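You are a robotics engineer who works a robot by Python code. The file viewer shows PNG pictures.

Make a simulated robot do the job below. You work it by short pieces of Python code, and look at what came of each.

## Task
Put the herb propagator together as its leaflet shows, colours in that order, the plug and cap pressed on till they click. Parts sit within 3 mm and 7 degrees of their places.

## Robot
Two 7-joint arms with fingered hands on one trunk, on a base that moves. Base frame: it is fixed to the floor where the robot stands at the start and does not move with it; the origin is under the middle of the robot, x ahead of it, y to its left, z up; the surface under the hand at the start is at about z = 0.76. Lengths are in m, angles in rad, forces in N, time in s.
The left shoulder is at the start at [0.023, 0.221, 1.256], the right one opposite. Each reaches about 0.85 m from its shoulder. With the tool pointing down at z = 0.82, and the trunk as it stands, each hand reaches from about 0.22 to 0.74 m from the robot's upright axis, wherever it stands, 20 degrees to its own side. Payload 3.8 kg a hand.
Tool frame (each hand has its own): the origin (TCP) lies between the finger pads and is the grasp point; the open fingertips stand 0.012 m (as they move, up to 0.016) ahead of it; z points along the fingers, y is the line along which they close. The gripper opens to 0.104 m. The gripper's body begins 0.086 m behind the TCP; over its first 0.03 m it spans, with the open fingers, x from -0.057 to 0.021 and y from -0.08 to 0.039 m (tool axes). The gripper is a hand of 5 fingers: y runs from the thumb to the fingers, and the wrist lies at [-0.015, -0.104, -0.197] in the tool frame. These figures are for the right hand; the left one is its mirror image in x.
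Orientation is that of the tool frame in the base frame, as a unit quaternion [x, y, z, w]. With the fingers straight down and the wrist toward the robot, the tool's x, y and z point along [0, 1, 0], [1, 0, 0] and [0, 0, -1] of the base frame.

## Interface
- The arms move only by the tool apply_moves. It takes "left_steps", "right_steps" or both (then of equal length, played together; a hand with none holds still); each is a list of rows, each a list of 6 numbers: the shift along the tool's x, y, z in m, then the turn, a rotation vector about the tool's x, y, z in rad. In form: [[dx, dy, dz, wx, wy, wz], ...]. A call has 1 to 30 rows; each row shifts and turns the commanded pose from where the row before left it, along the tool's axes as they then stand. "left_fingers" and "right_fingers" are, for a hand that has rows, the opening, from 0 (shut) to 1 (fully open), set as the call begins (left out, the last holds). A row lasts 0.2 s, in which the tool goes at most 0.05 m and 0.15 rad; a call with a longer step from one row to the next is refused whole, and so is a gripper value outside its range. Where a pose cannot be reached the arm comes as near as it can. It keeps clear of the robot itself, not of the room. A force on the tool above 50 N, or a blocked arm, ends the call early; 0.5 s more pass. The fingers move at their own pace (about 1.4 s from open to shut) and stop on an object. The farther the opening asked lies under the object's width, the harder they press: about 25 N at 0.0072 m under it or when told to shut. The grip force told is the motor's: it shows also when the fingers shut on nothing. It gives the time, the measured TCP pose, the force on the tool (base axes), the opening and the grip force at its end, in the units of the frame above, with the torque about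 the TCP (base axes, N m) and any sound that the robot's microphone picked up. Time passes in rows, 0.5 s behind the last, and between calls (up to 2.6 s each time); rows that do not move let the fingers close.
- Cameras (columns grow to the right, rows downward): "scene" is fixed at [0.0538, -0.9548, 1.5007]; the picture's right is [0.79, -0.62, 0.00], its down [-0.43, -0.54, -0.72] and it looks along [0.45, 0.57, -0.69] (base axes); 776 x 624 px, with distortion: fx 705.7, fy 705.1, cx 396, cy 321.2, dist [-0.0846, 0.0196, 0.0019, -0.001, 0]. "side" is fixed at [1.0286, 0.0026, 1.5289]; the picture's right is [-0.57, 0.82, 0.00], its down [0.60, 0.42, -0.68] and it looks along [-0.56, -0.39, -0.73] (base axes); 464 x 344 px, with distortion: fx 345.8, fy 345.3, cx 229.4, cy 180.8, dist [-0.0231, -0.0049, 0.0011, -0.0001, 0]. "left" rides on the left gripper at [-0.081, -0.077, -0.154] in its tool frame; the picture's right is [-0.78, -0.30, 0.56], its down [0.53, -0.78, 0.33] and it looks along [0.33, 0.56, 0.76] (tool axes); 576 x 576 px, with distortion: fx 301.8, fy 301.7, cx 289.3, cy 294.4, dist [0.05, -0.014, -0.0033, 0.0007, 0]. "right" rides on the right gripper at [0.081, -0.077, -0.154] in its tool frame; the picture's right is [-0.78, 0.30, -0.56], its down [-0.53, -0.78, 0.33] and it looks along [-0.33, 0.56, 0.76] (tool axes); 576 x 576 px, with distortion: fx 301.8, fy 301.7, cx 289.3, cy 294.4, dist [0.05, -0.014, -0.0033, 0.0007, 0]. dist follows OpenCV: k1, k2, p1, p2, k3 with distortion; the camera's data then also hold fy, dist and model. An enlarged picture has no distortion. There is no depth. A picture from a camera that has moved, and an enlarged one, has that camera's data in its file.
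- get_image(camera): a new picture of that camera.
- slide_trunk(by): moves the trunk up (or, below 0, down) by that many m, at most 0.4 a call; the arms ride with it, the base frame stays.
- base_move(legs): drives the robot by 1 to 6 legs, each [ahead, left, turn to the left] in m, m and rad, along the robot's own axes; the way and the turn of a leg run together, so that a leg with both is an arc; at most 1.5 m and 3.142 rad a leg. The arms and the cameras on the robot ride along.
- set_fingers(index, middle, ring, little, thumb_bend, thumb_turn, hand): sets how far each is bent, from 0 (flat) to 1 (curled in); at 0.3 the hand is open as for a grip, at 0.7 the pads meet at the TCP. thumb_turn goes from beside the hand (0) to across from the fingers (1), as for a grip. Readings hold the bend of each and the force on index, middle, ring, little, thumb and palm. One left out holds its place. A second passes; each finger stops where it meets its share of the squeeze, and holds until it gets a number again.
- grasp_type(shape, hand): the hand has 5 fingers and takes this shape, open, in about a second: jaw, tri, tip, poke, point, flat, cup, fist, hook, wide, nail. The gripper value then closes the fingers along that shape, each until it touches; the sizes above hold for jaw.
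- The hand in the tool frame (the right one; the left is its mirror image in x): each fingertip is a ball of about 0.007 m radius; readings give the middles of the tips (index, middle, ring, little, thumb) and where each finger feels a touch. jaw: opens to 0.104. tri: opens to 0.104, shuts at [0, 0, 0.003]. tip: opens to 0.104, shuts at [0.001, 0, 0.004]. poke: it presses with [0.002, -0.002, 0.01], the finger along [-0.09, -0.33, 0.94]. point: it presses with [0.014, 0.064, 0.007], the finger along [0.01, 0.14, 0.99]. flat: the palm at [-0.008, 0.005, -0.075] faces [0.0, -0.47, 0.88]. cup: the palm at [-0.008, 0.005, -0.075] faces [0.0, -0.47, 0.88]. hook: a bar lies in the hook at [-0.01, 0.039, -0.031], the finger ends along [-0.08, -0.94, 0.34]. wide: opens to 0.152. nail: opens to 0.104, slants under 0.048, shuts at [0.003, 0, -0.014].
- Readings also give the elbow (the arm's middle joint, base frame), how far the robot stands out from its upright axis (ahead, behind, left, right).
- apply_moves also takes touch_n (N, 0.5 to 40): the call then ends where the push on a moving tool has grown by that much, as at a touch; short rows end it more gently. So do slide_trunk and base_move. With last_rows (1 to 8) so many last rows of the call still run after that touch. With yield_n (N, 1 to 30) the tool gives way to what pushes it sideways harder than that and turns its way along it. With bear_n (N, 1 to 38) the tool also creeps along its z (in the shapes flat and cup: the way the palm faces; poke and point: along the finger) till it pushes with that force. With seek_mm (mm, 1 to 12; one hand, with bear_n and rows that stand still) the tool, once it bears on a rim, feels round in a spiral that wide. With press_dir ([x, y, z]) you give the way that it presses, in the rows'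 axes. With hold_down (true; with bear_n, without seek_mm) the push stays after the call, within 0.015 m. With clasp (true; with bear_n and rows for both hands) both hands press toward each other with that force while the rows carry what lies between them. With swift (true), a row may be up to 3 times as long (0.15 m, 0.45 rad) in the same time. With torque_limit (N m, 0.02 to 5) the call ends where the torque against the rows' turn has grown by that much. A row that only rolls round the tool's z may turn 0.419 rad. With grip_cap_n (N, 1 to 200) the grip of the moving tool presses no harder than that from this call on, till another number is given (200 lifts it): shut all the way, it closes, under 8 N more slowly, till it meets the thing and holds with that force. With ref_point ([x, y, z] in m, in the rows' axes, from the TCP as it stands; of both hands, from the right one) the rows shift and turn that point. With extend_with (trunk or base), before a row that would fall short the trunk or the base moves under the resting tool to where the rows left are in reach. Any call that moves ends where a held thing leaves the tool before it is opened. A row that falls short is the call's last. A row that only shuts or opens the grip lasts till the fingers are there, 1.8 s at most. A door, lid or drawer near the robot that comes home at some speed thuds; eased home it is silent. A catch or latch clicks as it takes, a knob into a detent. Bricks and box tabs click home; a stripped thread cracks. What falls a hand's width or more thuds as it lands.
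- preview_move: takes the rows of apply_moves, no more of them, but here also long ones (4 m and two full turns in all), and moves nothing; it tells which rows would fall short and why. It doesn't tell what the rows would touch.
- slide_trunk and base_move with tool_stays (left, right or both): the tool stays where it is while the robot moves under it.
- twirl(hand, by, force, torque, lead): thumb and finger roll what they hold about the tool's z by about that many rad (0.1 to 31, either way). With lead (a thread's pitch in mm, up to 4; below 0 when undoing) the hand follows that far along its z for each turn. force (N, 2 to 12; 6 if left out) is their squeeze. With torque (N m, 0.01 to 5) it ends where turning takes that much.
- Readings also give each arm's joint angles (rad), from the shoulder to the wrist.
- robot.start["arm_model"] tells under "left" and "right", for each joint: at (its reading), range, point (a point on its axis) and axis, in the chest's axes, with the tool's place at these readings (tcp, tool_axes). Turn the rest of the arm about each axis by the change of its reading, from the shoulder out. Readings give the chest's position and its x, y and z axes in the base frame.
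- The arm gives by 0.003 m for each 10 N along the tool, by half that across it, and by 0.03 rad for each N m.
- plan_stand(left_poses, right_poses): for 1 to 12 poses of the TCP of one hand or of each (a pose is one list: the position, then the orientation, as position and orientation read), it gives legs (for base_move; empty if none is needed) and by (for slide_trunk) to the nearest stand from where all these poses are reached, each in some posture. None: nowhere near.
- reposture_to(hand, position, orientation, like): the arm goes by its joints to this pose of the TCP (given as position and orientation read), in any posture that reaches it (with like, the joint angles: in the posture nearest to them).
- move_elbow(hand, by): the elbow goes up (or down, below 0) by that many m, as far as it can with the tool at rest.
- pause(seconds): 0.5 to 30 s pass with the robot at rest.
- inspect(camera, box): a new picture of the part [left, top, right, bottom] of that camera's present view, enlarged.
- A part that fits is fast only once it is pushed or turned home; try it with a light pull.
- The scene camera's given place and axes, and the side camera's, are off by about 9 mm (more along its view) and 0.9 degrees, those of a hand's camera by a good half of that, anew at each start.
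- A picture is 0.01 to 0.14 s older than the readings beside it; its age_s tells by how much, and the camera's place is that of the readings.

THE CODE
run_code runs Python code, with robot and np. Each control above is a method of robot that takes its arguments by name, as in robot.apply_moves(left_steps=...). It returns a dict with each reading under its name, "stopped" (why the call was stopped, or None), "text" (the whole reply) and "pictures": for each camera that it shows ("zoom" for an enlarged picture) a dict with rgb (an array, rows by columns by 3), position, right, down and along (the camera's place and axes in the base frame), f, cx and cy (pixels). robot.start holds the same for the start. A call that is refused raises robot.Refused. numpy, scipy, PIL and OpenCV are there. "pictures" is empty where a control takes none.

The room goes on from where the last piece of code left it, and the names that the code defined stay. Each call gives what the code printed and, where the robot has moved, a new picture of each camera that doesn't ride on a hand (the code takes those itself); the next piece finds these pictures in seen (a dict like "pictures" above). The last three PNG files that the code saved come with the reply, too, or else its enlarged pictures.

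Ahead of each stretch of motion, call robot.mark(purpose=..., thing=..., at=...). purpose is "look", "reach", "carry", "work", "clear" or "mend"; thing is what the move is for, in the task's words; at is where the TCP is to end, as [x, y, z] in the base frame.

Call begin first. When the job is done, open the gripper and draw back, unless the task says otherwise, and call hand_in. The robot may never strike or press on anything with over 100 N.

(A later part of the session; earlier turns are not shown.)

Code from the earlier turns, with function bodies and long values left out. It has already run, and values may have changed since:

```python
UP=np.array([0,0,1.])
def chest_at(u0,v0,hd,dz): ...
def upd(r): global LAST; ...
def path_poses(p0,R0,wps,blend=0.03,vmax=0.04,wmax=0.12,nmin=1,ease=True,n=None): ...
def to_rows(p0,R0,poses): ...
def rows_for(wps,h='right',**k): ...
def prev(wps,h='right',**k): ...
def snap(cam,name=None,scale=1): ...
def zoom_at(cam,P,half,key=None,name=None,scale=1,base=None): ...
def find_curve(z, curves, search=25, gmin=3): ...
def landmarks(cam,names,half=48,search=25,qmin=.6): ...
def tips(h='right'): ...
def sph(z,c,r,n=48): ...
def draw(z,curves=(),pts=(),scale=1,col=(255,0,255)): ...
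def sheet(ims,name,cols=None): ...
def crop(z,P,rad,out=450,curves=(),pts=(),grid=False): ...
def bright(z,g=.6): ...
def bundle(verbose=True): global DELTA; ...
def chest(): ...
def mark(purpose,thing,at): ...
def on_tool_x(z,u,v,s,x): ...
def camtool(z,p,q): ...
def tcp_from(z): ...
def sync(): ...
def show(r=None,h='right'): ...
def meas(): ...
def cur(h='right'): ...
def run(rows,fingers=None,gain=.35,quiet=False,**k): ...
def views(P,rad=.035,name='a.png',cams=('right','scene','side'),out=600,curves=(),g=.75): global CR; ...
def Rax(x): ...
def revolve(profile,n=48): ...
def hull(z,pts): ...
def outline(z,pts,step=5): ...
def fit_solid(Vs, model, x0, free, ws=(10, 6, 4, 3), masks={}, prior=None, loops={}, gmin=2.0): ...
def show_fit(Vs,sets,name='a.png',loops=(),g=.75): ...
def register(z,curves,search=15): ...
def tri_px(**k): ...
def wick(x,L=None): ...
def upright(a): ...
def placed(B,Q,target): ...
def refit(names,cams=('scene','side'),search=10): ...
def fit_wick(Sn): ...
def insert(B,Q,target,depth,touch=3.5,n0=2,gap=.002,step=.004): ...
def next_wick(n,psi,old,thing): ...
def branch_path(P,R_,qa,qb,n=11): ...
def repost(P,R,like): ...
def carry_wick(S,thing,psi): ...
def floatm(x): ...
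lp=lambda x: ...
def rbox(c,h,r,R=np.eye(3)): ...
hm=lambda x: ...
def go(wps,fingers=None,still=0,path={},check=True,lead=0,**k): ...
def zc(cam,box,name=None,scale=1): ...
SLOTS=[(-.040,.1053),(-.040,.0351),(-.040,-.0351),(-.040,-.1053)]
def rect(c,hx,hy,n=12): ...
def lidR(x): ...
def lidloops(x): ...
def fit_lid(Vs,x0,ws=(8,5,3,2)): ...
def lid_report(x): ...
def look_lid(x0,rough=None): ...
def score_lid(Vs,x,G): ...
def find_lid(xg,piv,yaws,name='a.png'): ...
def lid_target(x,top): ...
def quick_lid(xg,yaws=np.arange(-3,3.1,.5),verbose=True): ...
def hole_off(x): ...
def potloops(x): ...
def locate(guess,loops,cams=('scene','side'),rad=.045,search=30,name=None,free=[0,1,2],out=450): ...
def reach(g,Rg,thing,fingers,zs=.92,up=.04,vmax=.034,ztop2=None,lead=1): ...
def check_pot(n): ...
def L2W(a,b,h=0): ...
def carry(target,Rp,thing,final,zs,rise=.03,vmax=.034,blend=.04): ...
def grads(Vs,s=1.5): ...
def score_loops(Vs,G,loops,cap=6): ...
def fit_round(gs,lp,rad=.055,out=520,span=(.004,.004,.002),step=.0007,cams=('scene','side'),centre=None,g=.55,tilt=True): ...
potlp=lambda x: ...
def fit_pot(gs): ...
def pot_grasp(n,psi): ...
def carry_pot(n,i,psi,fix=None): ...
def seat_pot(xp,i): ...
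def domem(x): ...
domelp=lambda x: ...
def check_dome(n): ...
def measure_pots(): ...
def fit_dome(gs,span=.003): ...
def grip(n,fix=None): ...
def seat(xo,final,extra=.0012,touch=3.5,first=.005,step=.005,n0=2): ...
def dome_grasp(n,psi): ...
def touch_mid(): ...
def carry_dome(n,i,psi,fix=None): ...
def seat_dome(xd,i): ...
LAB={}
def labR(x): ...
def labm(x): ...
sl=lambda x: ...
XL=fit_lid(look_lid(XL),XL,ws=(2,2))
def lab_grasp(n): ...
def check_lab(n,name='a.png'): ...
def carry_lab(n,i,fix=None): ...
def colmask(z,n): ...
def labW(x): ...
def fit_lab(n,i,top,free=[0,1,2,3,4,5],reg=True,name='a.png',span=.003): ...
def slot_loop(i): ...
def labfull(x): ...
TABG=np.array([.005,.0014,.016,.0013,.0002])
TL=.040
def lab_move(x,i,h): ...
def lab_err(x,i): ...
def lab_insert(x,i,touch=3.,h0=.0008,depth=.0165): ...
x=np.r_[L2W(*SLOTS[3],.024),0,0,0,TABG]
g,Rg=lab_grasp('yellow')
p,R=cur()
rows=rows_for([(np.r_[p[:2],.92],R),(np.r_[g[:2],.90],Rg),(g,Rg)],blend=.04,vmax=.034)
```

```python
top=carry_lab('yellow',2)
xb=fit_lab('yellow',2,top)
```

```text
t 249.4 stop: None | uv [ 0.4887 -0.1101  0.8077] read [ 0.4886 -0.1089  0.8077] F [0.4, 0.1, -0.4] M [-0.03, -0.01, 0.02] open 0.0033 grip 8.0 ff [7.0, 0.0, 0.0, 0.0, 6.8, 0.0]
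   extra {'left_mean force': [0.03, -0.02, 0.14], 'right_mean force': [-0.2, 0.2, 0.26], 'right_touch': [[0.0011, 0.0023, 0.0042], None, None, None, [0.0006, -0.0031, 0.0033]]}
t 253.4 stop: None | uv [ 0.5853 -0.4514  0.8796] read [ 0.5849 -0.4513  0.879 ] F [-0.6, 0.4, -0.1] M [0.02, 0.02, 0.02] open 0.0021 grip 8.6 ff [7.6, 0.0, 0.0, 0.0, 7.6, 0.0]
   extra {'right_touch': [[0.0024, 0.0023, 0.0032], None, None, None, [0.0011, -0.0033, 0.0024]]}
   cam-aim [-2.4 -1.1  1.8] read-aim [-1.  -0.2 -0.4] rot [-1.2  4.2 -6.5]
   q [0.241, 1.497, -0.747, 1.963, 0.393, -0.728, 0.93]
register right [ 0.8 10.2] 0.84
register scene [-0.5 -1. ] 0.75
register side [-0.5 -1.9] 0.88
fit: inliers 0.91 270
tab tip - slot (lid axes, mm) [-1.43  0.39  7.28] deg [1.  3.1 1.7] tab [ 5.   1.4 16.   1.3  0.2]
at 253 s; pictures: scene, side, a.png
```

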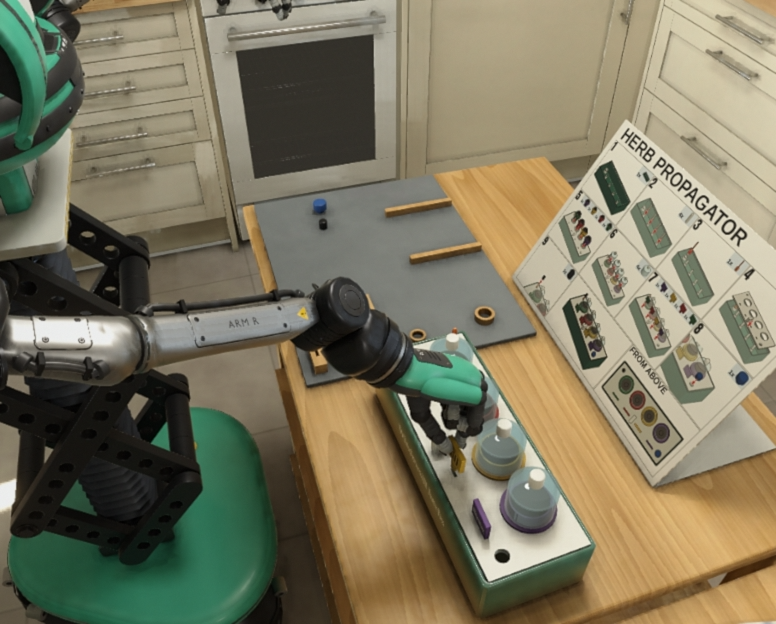

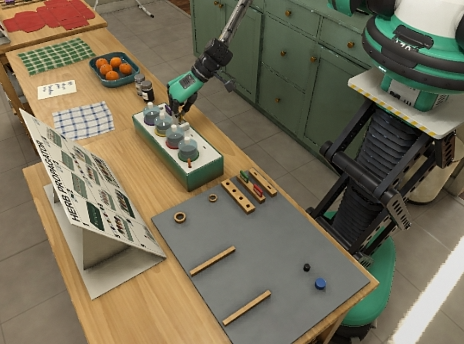

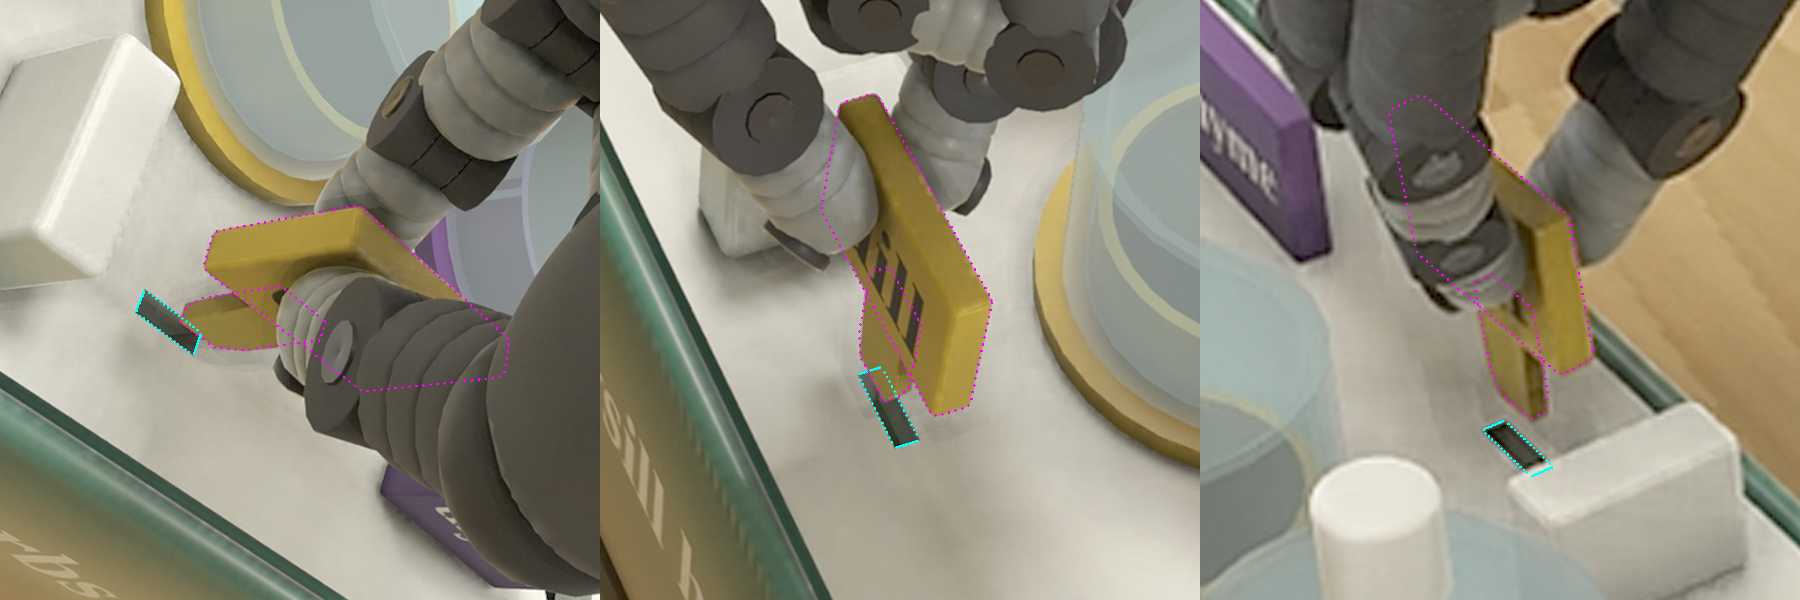

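```python
pa,Ra=lab_move(xb,2,.002)
go([(pa,Ra)],path=dict(n=3))
xb=fit_lab('yellow',2,L2W(*SLOTS[2],TL+.002))
```

```text
t 254.4 stop: None | uv [ 0.5852 -0.4512  0.8746] read [ 0.5863 -0.4513  0.8743] F [-0.3, 0.3, 0.9] M [-0.01, -0.04, 0.0] open 0.0021 grip 8.0 ff [7.5, 0.0, 0.0, 0.1, 7.6, 0.1]
   extra {'right_touch': [[0.002, 0.0033, 0.0037], None, None, None, [0.0018, -0.0031, 0.0032]]}
   cam-aim [-0.8 -0.   2.1] read-aim [ 1.2 -0.1  0.1] rot [ 0.  -0.6 -1.4]
register right [5.  9.4] 0.71
register scene [-1.1 -0.7] 0.7
register side [-6.5 -5.3] 0.46
fit: inliers 0.92 208
tab tip - slot (lid axes, mm) [1.12 1.13 1.99] deg [ 0.4 -0.5  0.1] tab [ 5.   1.4 16.   1.3  0.2]
at 254 s; pictures: scene, side, a.png
```

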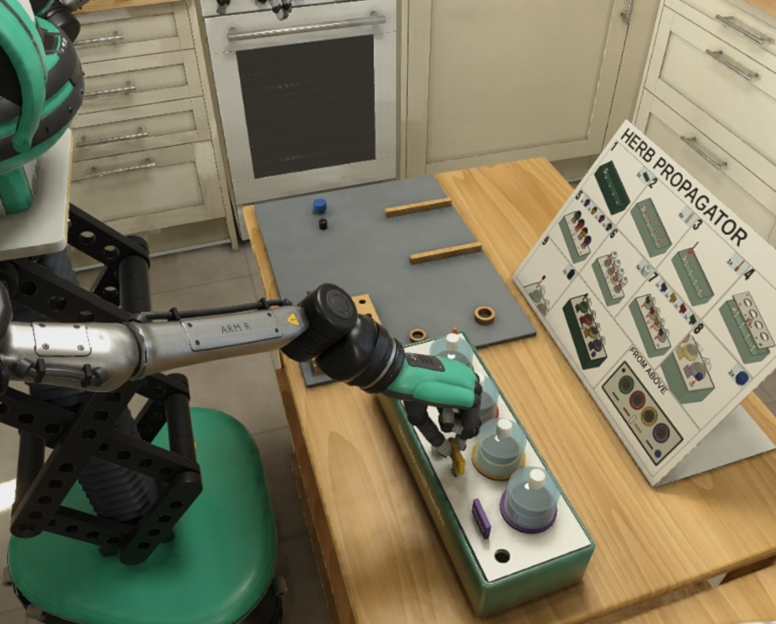

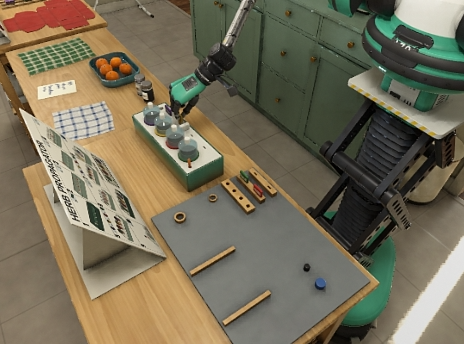

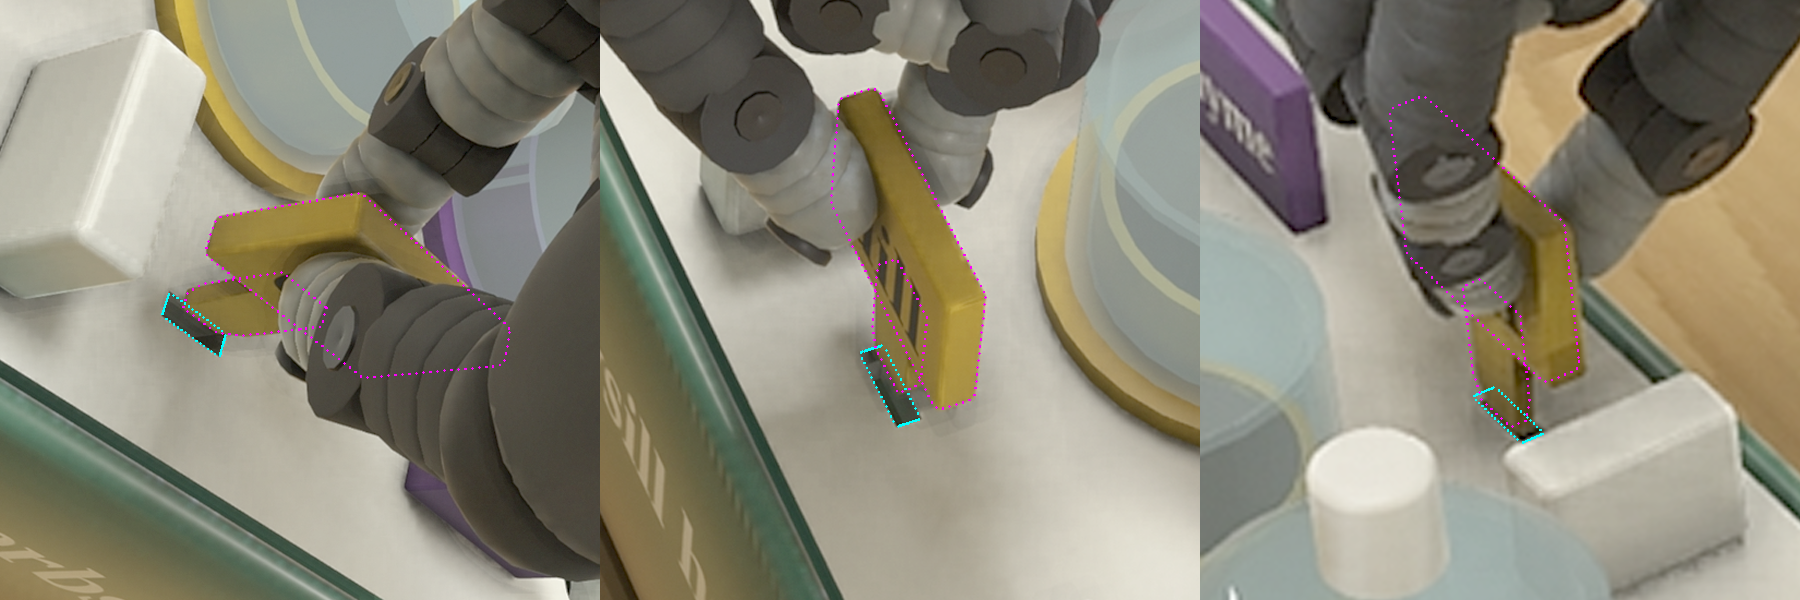

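```python
_register=register
REGM={}; KEEP=[False]
def register(z,curves,search=15):
    c=z['cam']
    if KEEP[0] and c in REGM and c!='right':
        d=REGM[c]; z['cx']+=d[0]; z['cy']+=d[1]; return d
    d=_register(z,curves,search); REGM[c]=d; return d
REGM.update(scene=np.array([-.5,-1.]),side=np.array([-.5,-1.9])); KEEP[0]=True
xb=fit_lab('yellow',2,L2W(*SLOTS[2],TL+.002)); KEEP[0]=False
```

```text
register right [5.  9.4] 0.71
fit: inliers 0.9 242
tab tip - slot (lid axes, mm) [1.24 1.11 1.68] deg [ 0.1 -0.7  0.1] tab [ 5.   1.4 16.   1.3  0.2]
at 254 s; pictures: a.png
```

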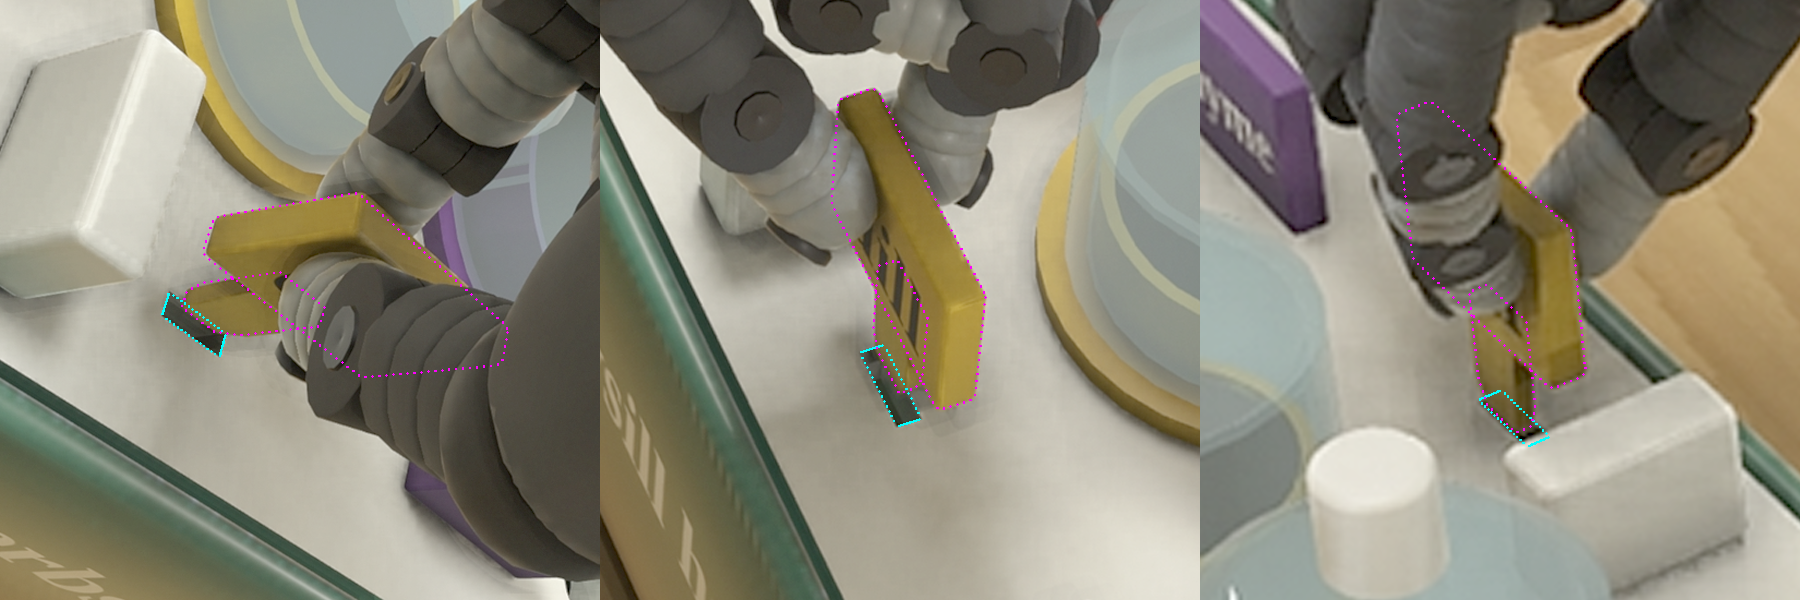

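```python
def lab_trim(n,i,x,h=.001,rot=False,nrows=2):
    p,R=cur()
    if rot: pa,Ra=lab_move(x,i,h)
    else: pa,Ra=p-lidR(XL)@(lab_err(x,i)-[0,0,h]),R
    go([(pa,Ra)],path=dict(n=nrows))
    KEEP[0]=True
    try: x=fit_lab(n,i,L2W(*SLOTS[i],TL+h))
    finally: KEEP[0]=False
    return x
xb=lab_trim('yellow',2,xb)
```

```text
t 255.3 stop: None | uv [ 0.5839 -0.4524  0.874 ] read [ 0.5855 -0.4525  0.8726] F [0.8, 0.2, -0.1] M [0.02, 0.0, 0.01] open 0.0021 grip 8.0 ff [7.5, 0.1, 0.1, 0.0, 7.6, 0.1]
   extra {'right_touch': [[0.0022, 0.0033, 0.0033], None, None, None, [0.0013, -0.0021, 0.003]]}
   cam-aim [-1.6 -0.1  1.6] read-aim [ 1.5 -0.2 -1.3] rot [-0.7  0.1 -2.2]
register right [ 0.3 12. ] 0.5
fit: inliers 0.91 257
tab tip - slot (lid axes, mm) [-0.16 -0.72  1.31] deg [-0.2 -0.7 -0.1] tab [ 5.   1.4 16.   1.3  0.2]
at 255 s; pictures: scene, side, a.png
```

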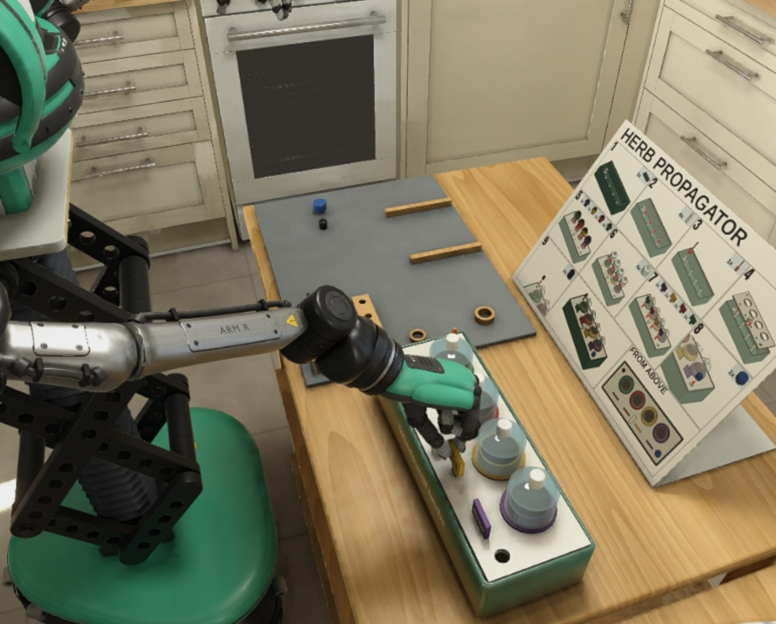

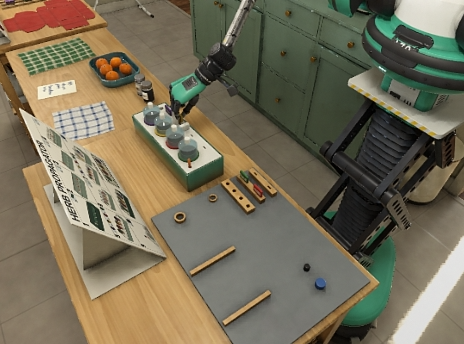

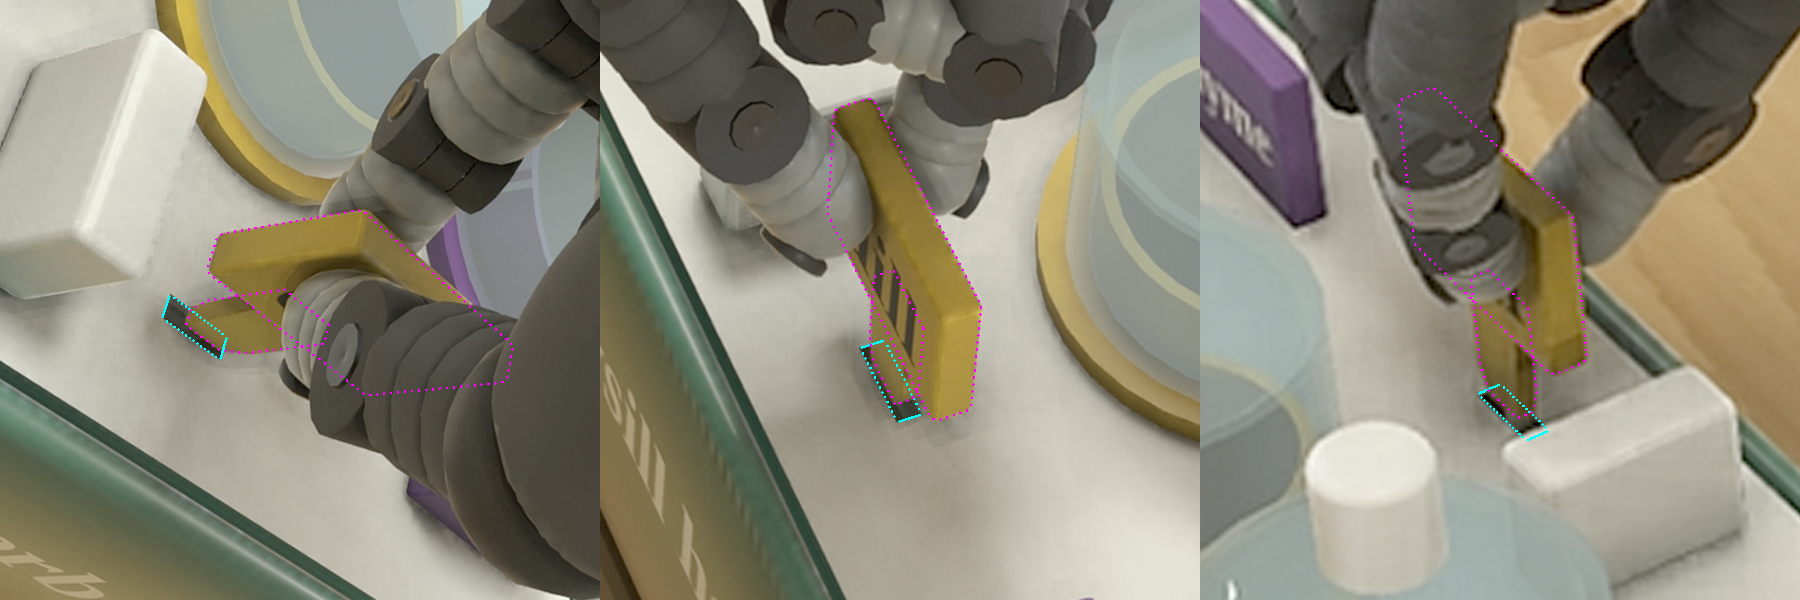

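```python
def lab_insert(x,i,touch=3.,depth=.0165):
    p,R=cur(); e=lab_err(x,i); h0=min(.0008,e[2]); pa=p-lidR(XL)@(e*[1,.7,1]-[0,0,h0]); n1=5
    poses=[(pa,R)]+[(pa-UP*(h0+depth)*(k+1)/n1,R) for k in range(n1)]
    r=run(to_rows(p,R,poses),touch_n=touch); d=pa[2]-h0-cur()[0][2]; print('depth in mm',round(d*1000,1))
    views(L2W(*SLOTS[i],.014),.04,name=None,out=520)
    show_fit(CR,labfull(np.r_[L2W(*SLOTS[i],.024),0,0,0,TABG])[:1],name='a.png',g=.6); return d
d=lab_insert(xb,2)
```

```text
t 256.8 stop: None | uv [ 0.5844 -0.452   0.8565] read [ 0.5853 -0.4522  0.8558] F [1.1, 0.6, -0.1] M [0.02, 0.0, -0.03] open 0.0018 grip 8.3 ff [7.7, 0.1, 0.1, 0.0, 7.7, 0.0]
   extra {'right_touch': [[0.002, 0.0045, 0.004], None, None, None, [0.0008, -0.0028, 0.003]]}
   cam-aim [ 0.7 -0.3  2.5] read-aim [ 1.3 -0.4 -0.4] rot [ 1.5 -1.3 -0.8]
depth in mm 16.1
at 257 s; pictures: scene, side, a.png
```

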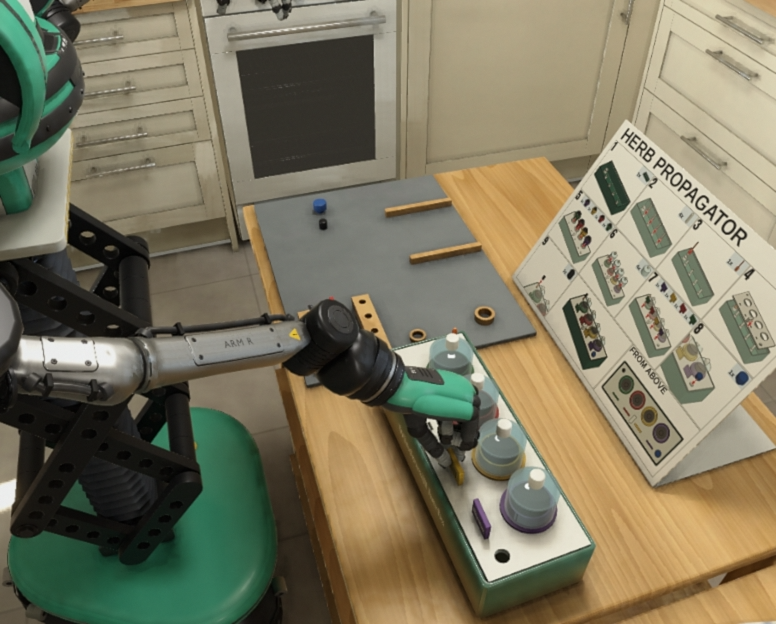

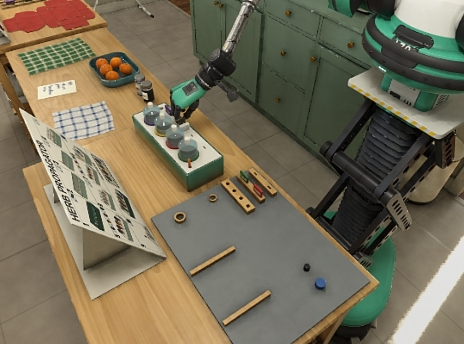

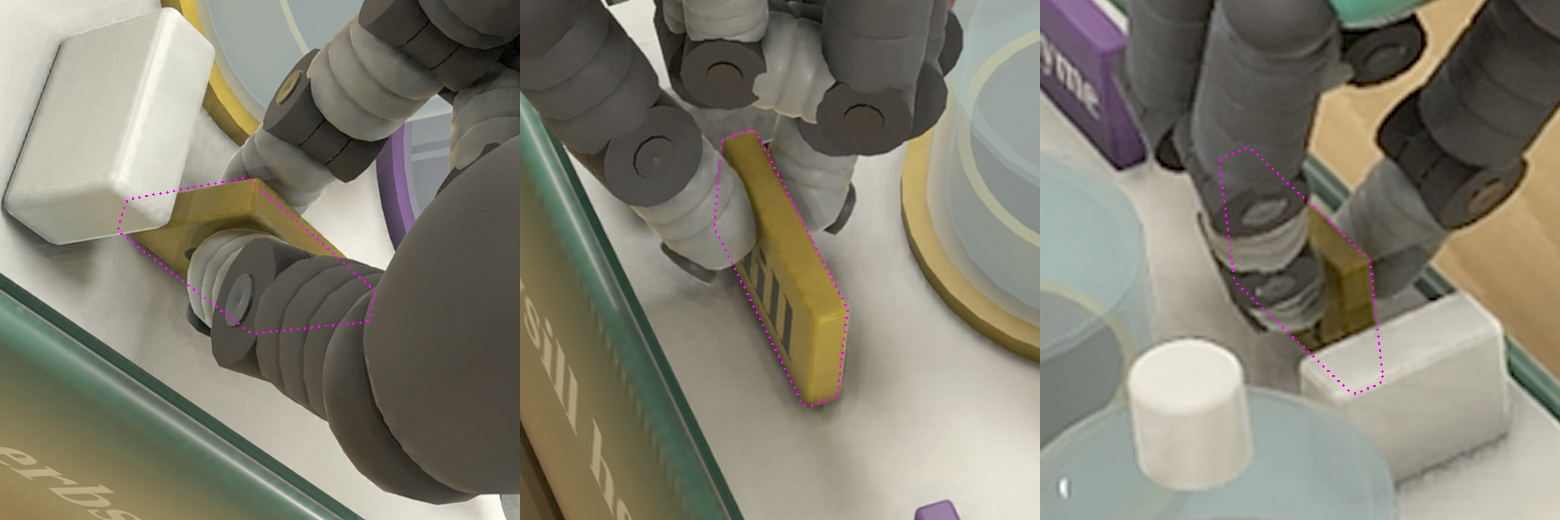

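```python
g,Rg=lab_grasp('red')
r=reach(g,Rg,'red label',.14,zs=.92,ztop2=.90)
check_lab('red')
```

```text
t 261.5 stop: None | uv [ 0.5311 -0.1108  0.8077] read [ 0.5322 -0.1106  0.8062] F [0.4, -0.8, 0.7] M [-0.01, 0.01, -0.02] open 0.0131 grip 0.0 ff [0.1, 0.0, 0.0, 0.0, 0.1, 0.0]
   cam-aim [-0.   0.9  1. ] read-aim [ 1.4  0.4 -1.7] rot [-3.5 -0.2 -0.4]
   q [0.391, 0.541, -1.164, 1.95, -0.248, -1.552, 1.077]
at 262 s; pictures: scene, side, a.png
```

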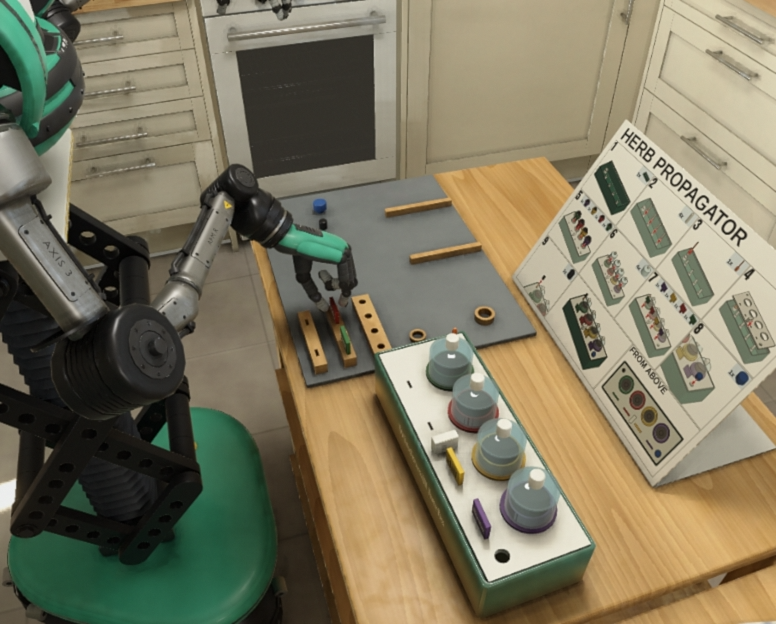

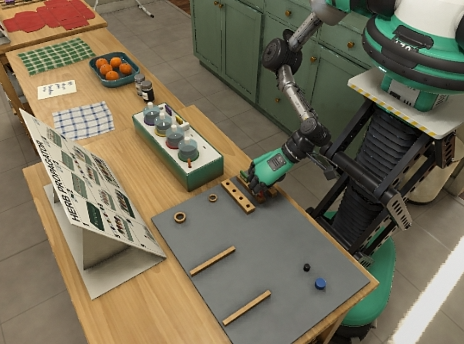

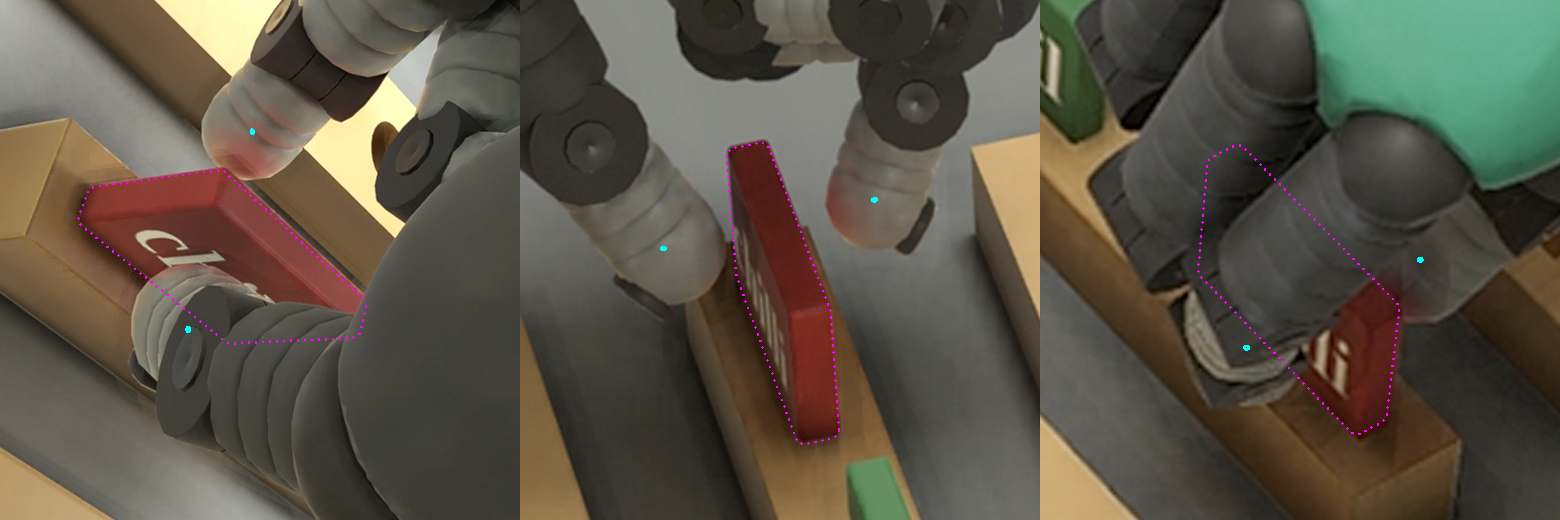

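```python
top=carry_lab('red',1)
xb=fit_lab('red',1,top)
```

```text
t 262.8 stop: None | uv [ 0.5311 -0.1108  0.8077] read [ 0.5323 -0.1107  0.8062] F [0.7, -0.3, 0.4] M [-0.02, -0.02, 0.03] open 0.0008 grip 7.3 ff [7.6, 0.0, 0.0, 0.0, 7.4, 0.0]
   extra {'left_mean force': [-0.07, 0.05, 0.07], 'right_mean force': [0.08, -0.13, 0.02], 'right_touch': [[0.0006, 0.0023, 0.0043], None, None, None, [-0.0001, -0.0045, 0.0031]]}
t 266.3 stop: None | uv [ 0.5833 -0.3815  0.8797] read [ 0.5833 -0.381   0.8793] F [0.3, 0.0, -0.4] M [0.01, -0.01, 0.0] open 0.0006 grip 7.8 ff [7.6, 0.0, 0.0, 0.0, 7.5, 0.0]
   extra {'right_touch': [[0.0016, 0.002, 0.0035], None, None, None, [-0.0002, -0.0042, 0.0034]]}
   cam-aim [ 0.3 -1.7  1.1] read-aim [ 0.1  0.3 -0.2] rot [-1.7  1.  -5.5]
   q [0.208, 1.337, -0.681, 2.075, 0.3, -0.953, 0.92]
register right [7.5 2.6] 0.86
register scene [-0.3  0.3] 0.71
register side [ 1.3 -1.5] 0.84
fit: inliers 0.9 281
tab tip - slot (lid axes, mm) [-2.25 -0.36  8.27] deg [-0.3  4.7  1.8] tab [ 5.   1.4 16.   1.3  0.2]
at 266 s; pictures: scene, side, a.png
```

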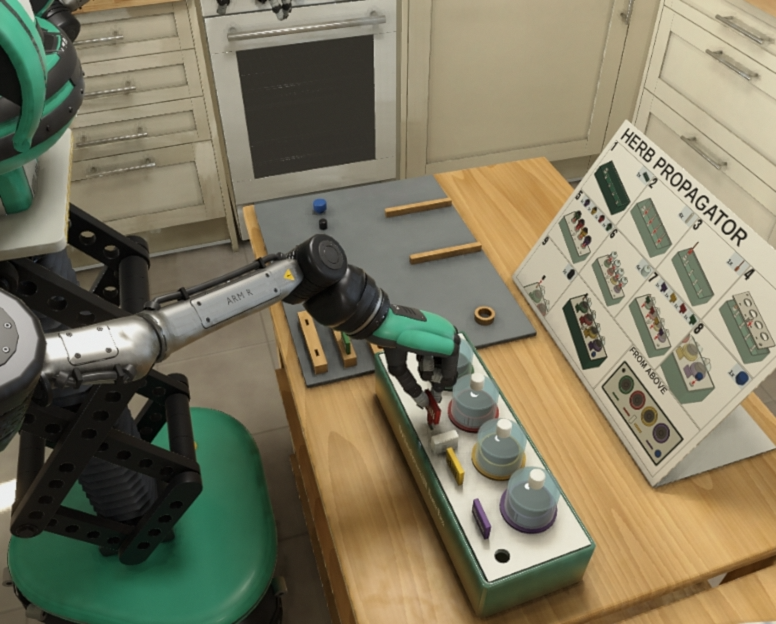

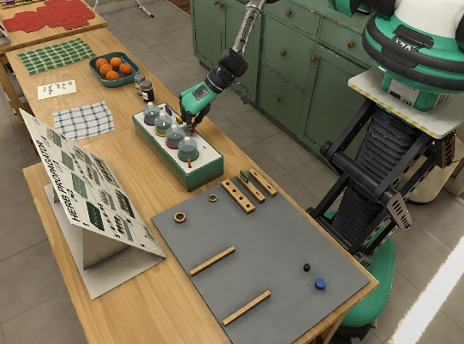

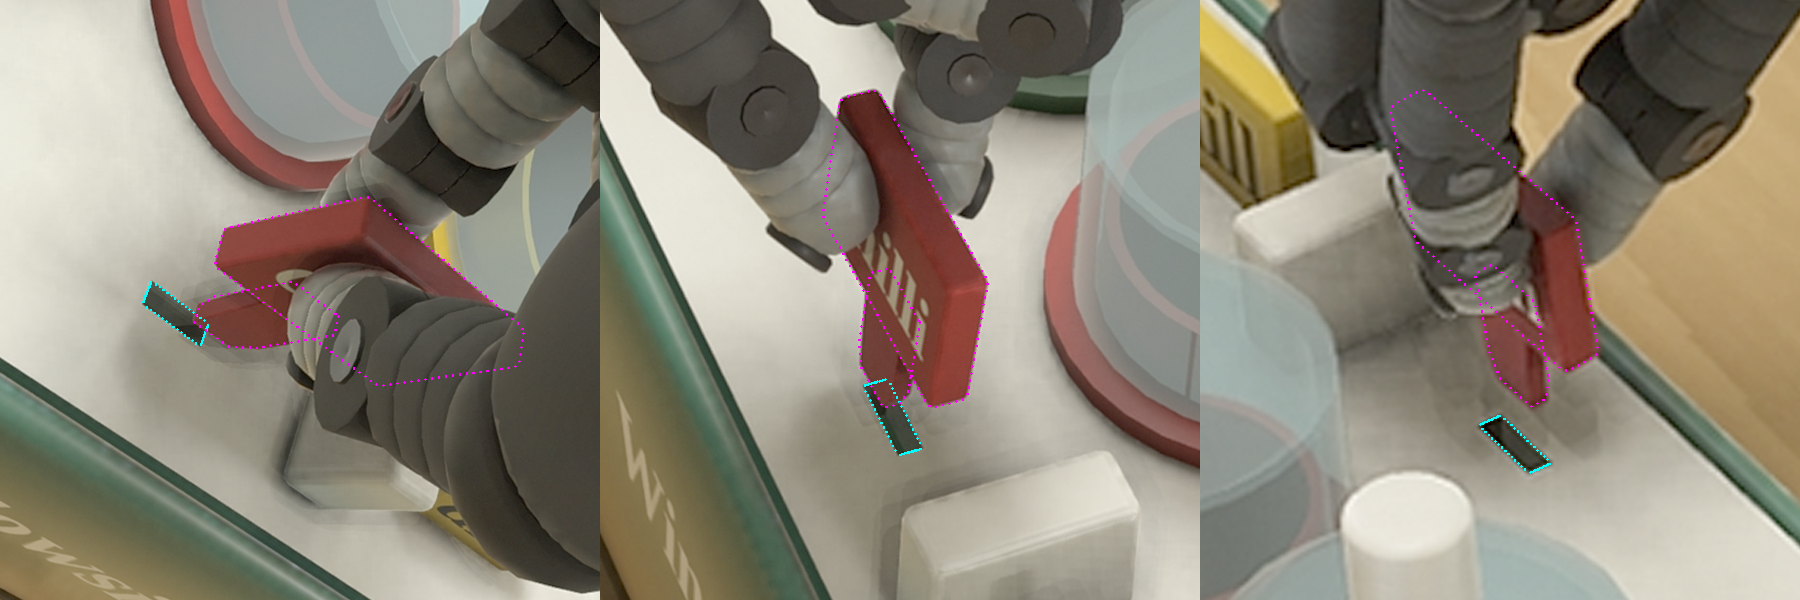

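```python
xb=lab_trim('red',1,xb,h=.0016,rot=True,nrows=3)
```

```text
t 267.2 stop: None | uv [ 0.5829 -0.3815  0.8734] read [ 0.5835 -0.3816  0.8733] F [0.3, 0.5, 0.4] M [-0.02, -0.03, 0.02] open 0.0006 grip 8.2 ff [7.6, 0.0, 0.0, 0.0, 7.6, 0.0]
   extra {'right_touch': [[0.001, 0.0014, 0.0038], None, None, None, [0.0005, -0.0041, 0.003]]}
   cam-aim [-0.8 -0.6  0.8] read-aim [ 0.6 -0.3  0.1] rot [-1.5  1.8  1.2]
register right [-2.4  7.6] 0.66
fit: inliers 0.9 266
tab tip - slot (lid axes, mm) [ 0.25 -0.3   2.03] deg [-0.5  0.   0.2] tab [ 5.   1.4 16.   1.3  0.2]
at 267 s; pictures: scene, side, a.png
```

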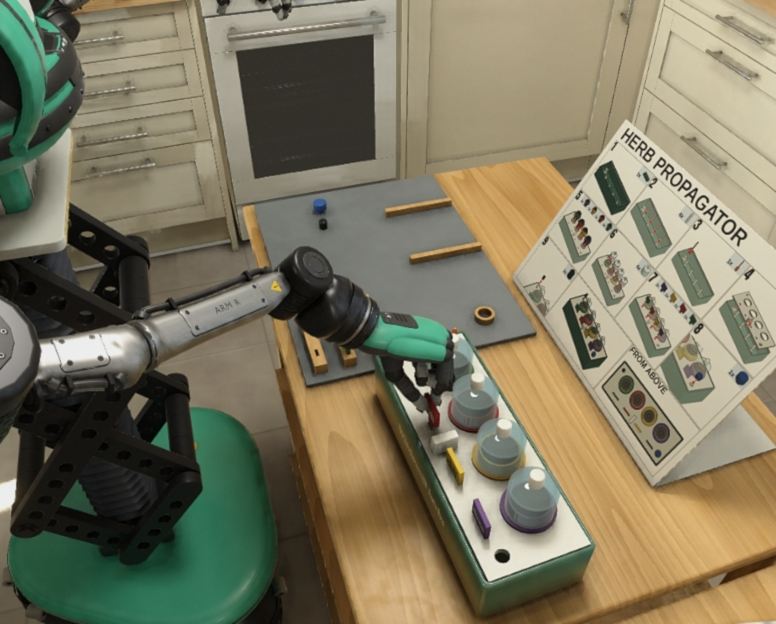

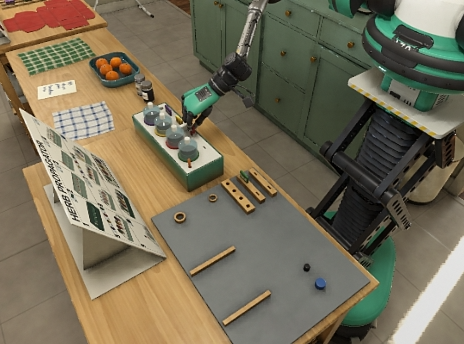

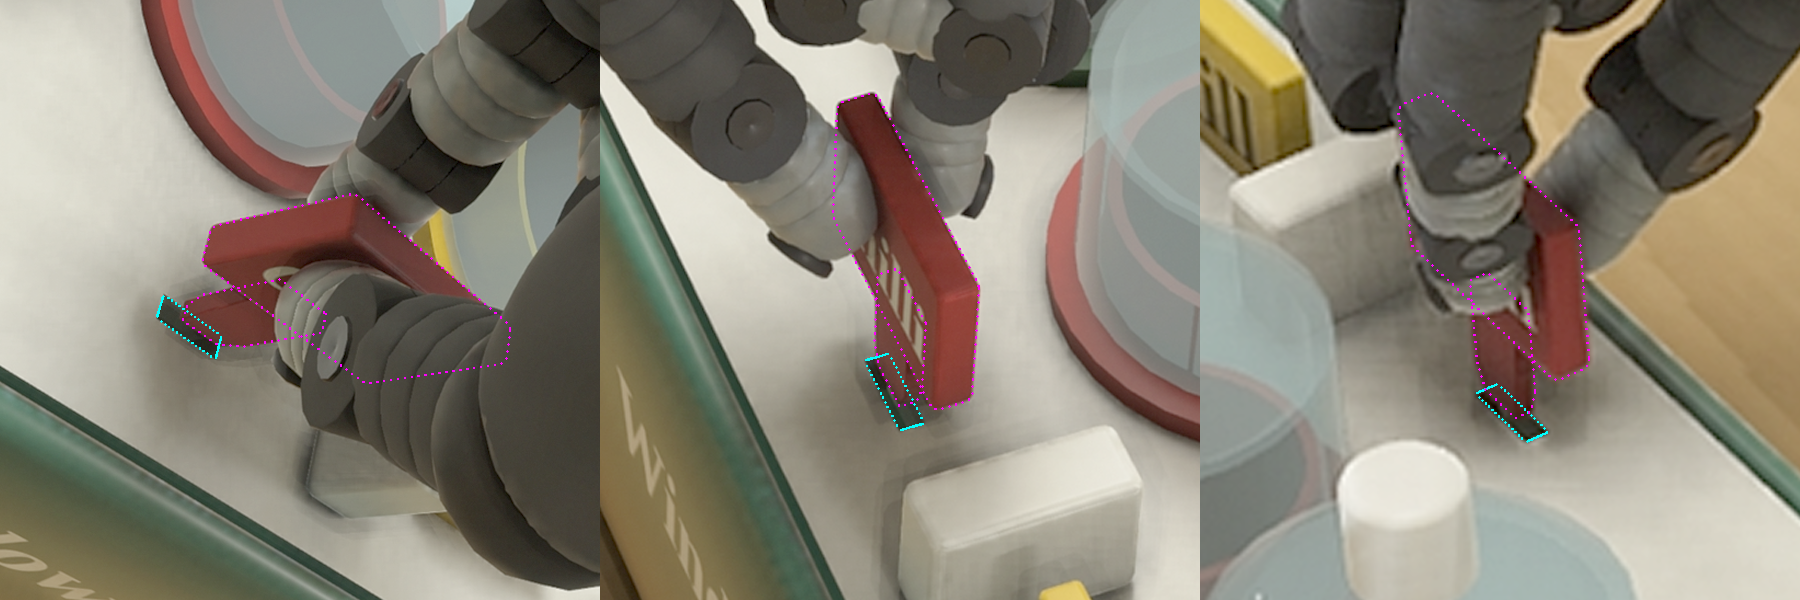

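```python
d=lab_insert(xb,1)
```

```text
t 268.9 stop: None | uv [ 0.5825 -0.3815  0.8551] read [ 0.5833 -0.381   0.855 ] F [0.2, 0.2, 2.2] M [-0.03, -0.04, -0.01] open 0.0006 grip 7.6 ff [8.2, 0.1, 0.0, 0.0, 7.5, 0.0]
   extra {'right_touch': [[0.0007, 0.0018, 0.0031], None, None, None, [0.0009, -0.0037, 0.0025]]}
   cam-aim [-1.2 -1.4  1.3] read-aim [0.6 0.4 0.2] rot [-3.7  1.3  1.2]
depth in mm 16.2
at 269 s; pictures: scene, side, a.png
```

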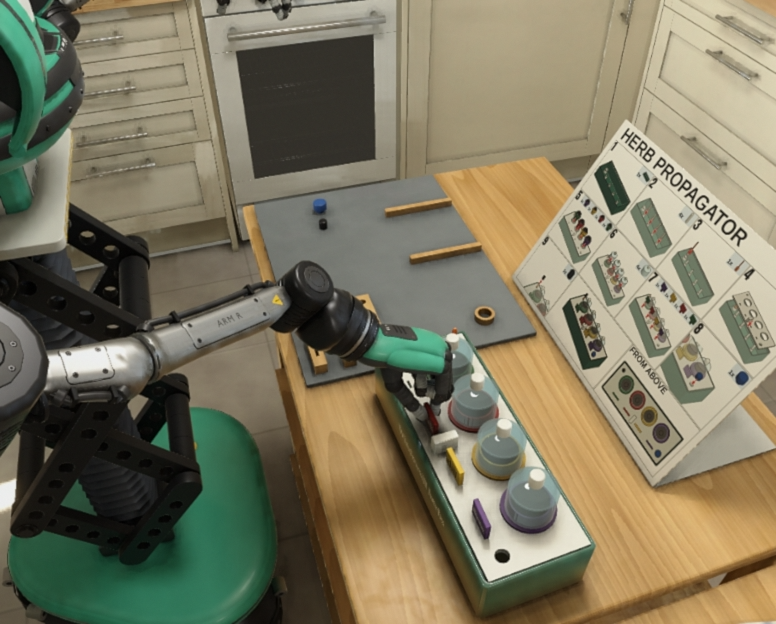

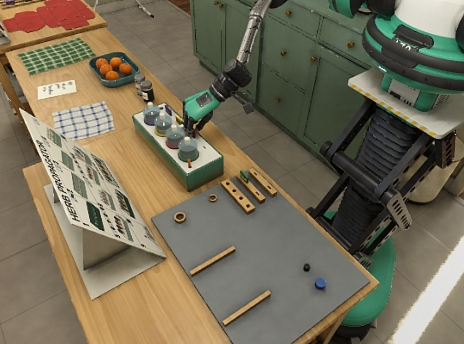

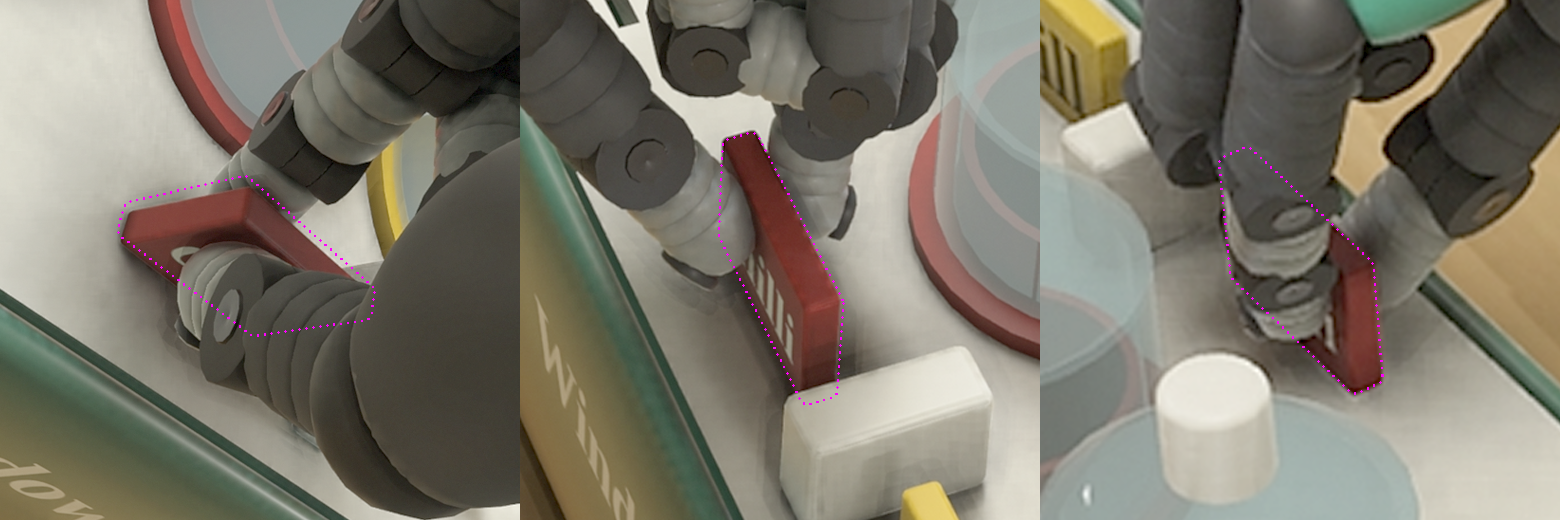

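```python
g,Rg=lab_grasp('green')
r=reach(g,Rg,'green label',.14,zs=.915,ztop2=.905)
check_lab('green')
```

```text
t 272.9 stop: None | uv [ 0.5308 -0.1758  0.8073] read [ 0.531  -0.1761  0.8059] F [0.1, -0.9, 0.2] M [-0.02, -0.01, 0.0] open 0.0163 grip 0.0 ff [0.0, 0.0, 0.0, 0.0, 0.0, 0.0]
   cam-aim [-0.6 -0.3 -1.2] read-aim [ 0.1 -0.4 -2. ] rot [-2.6  0.6 -1.9]
   q [0.29, 0.724, -1.04, 2.044, -0.206, -1.438, 1.049]
at 273 s; pictures: scene, side, a.png
```

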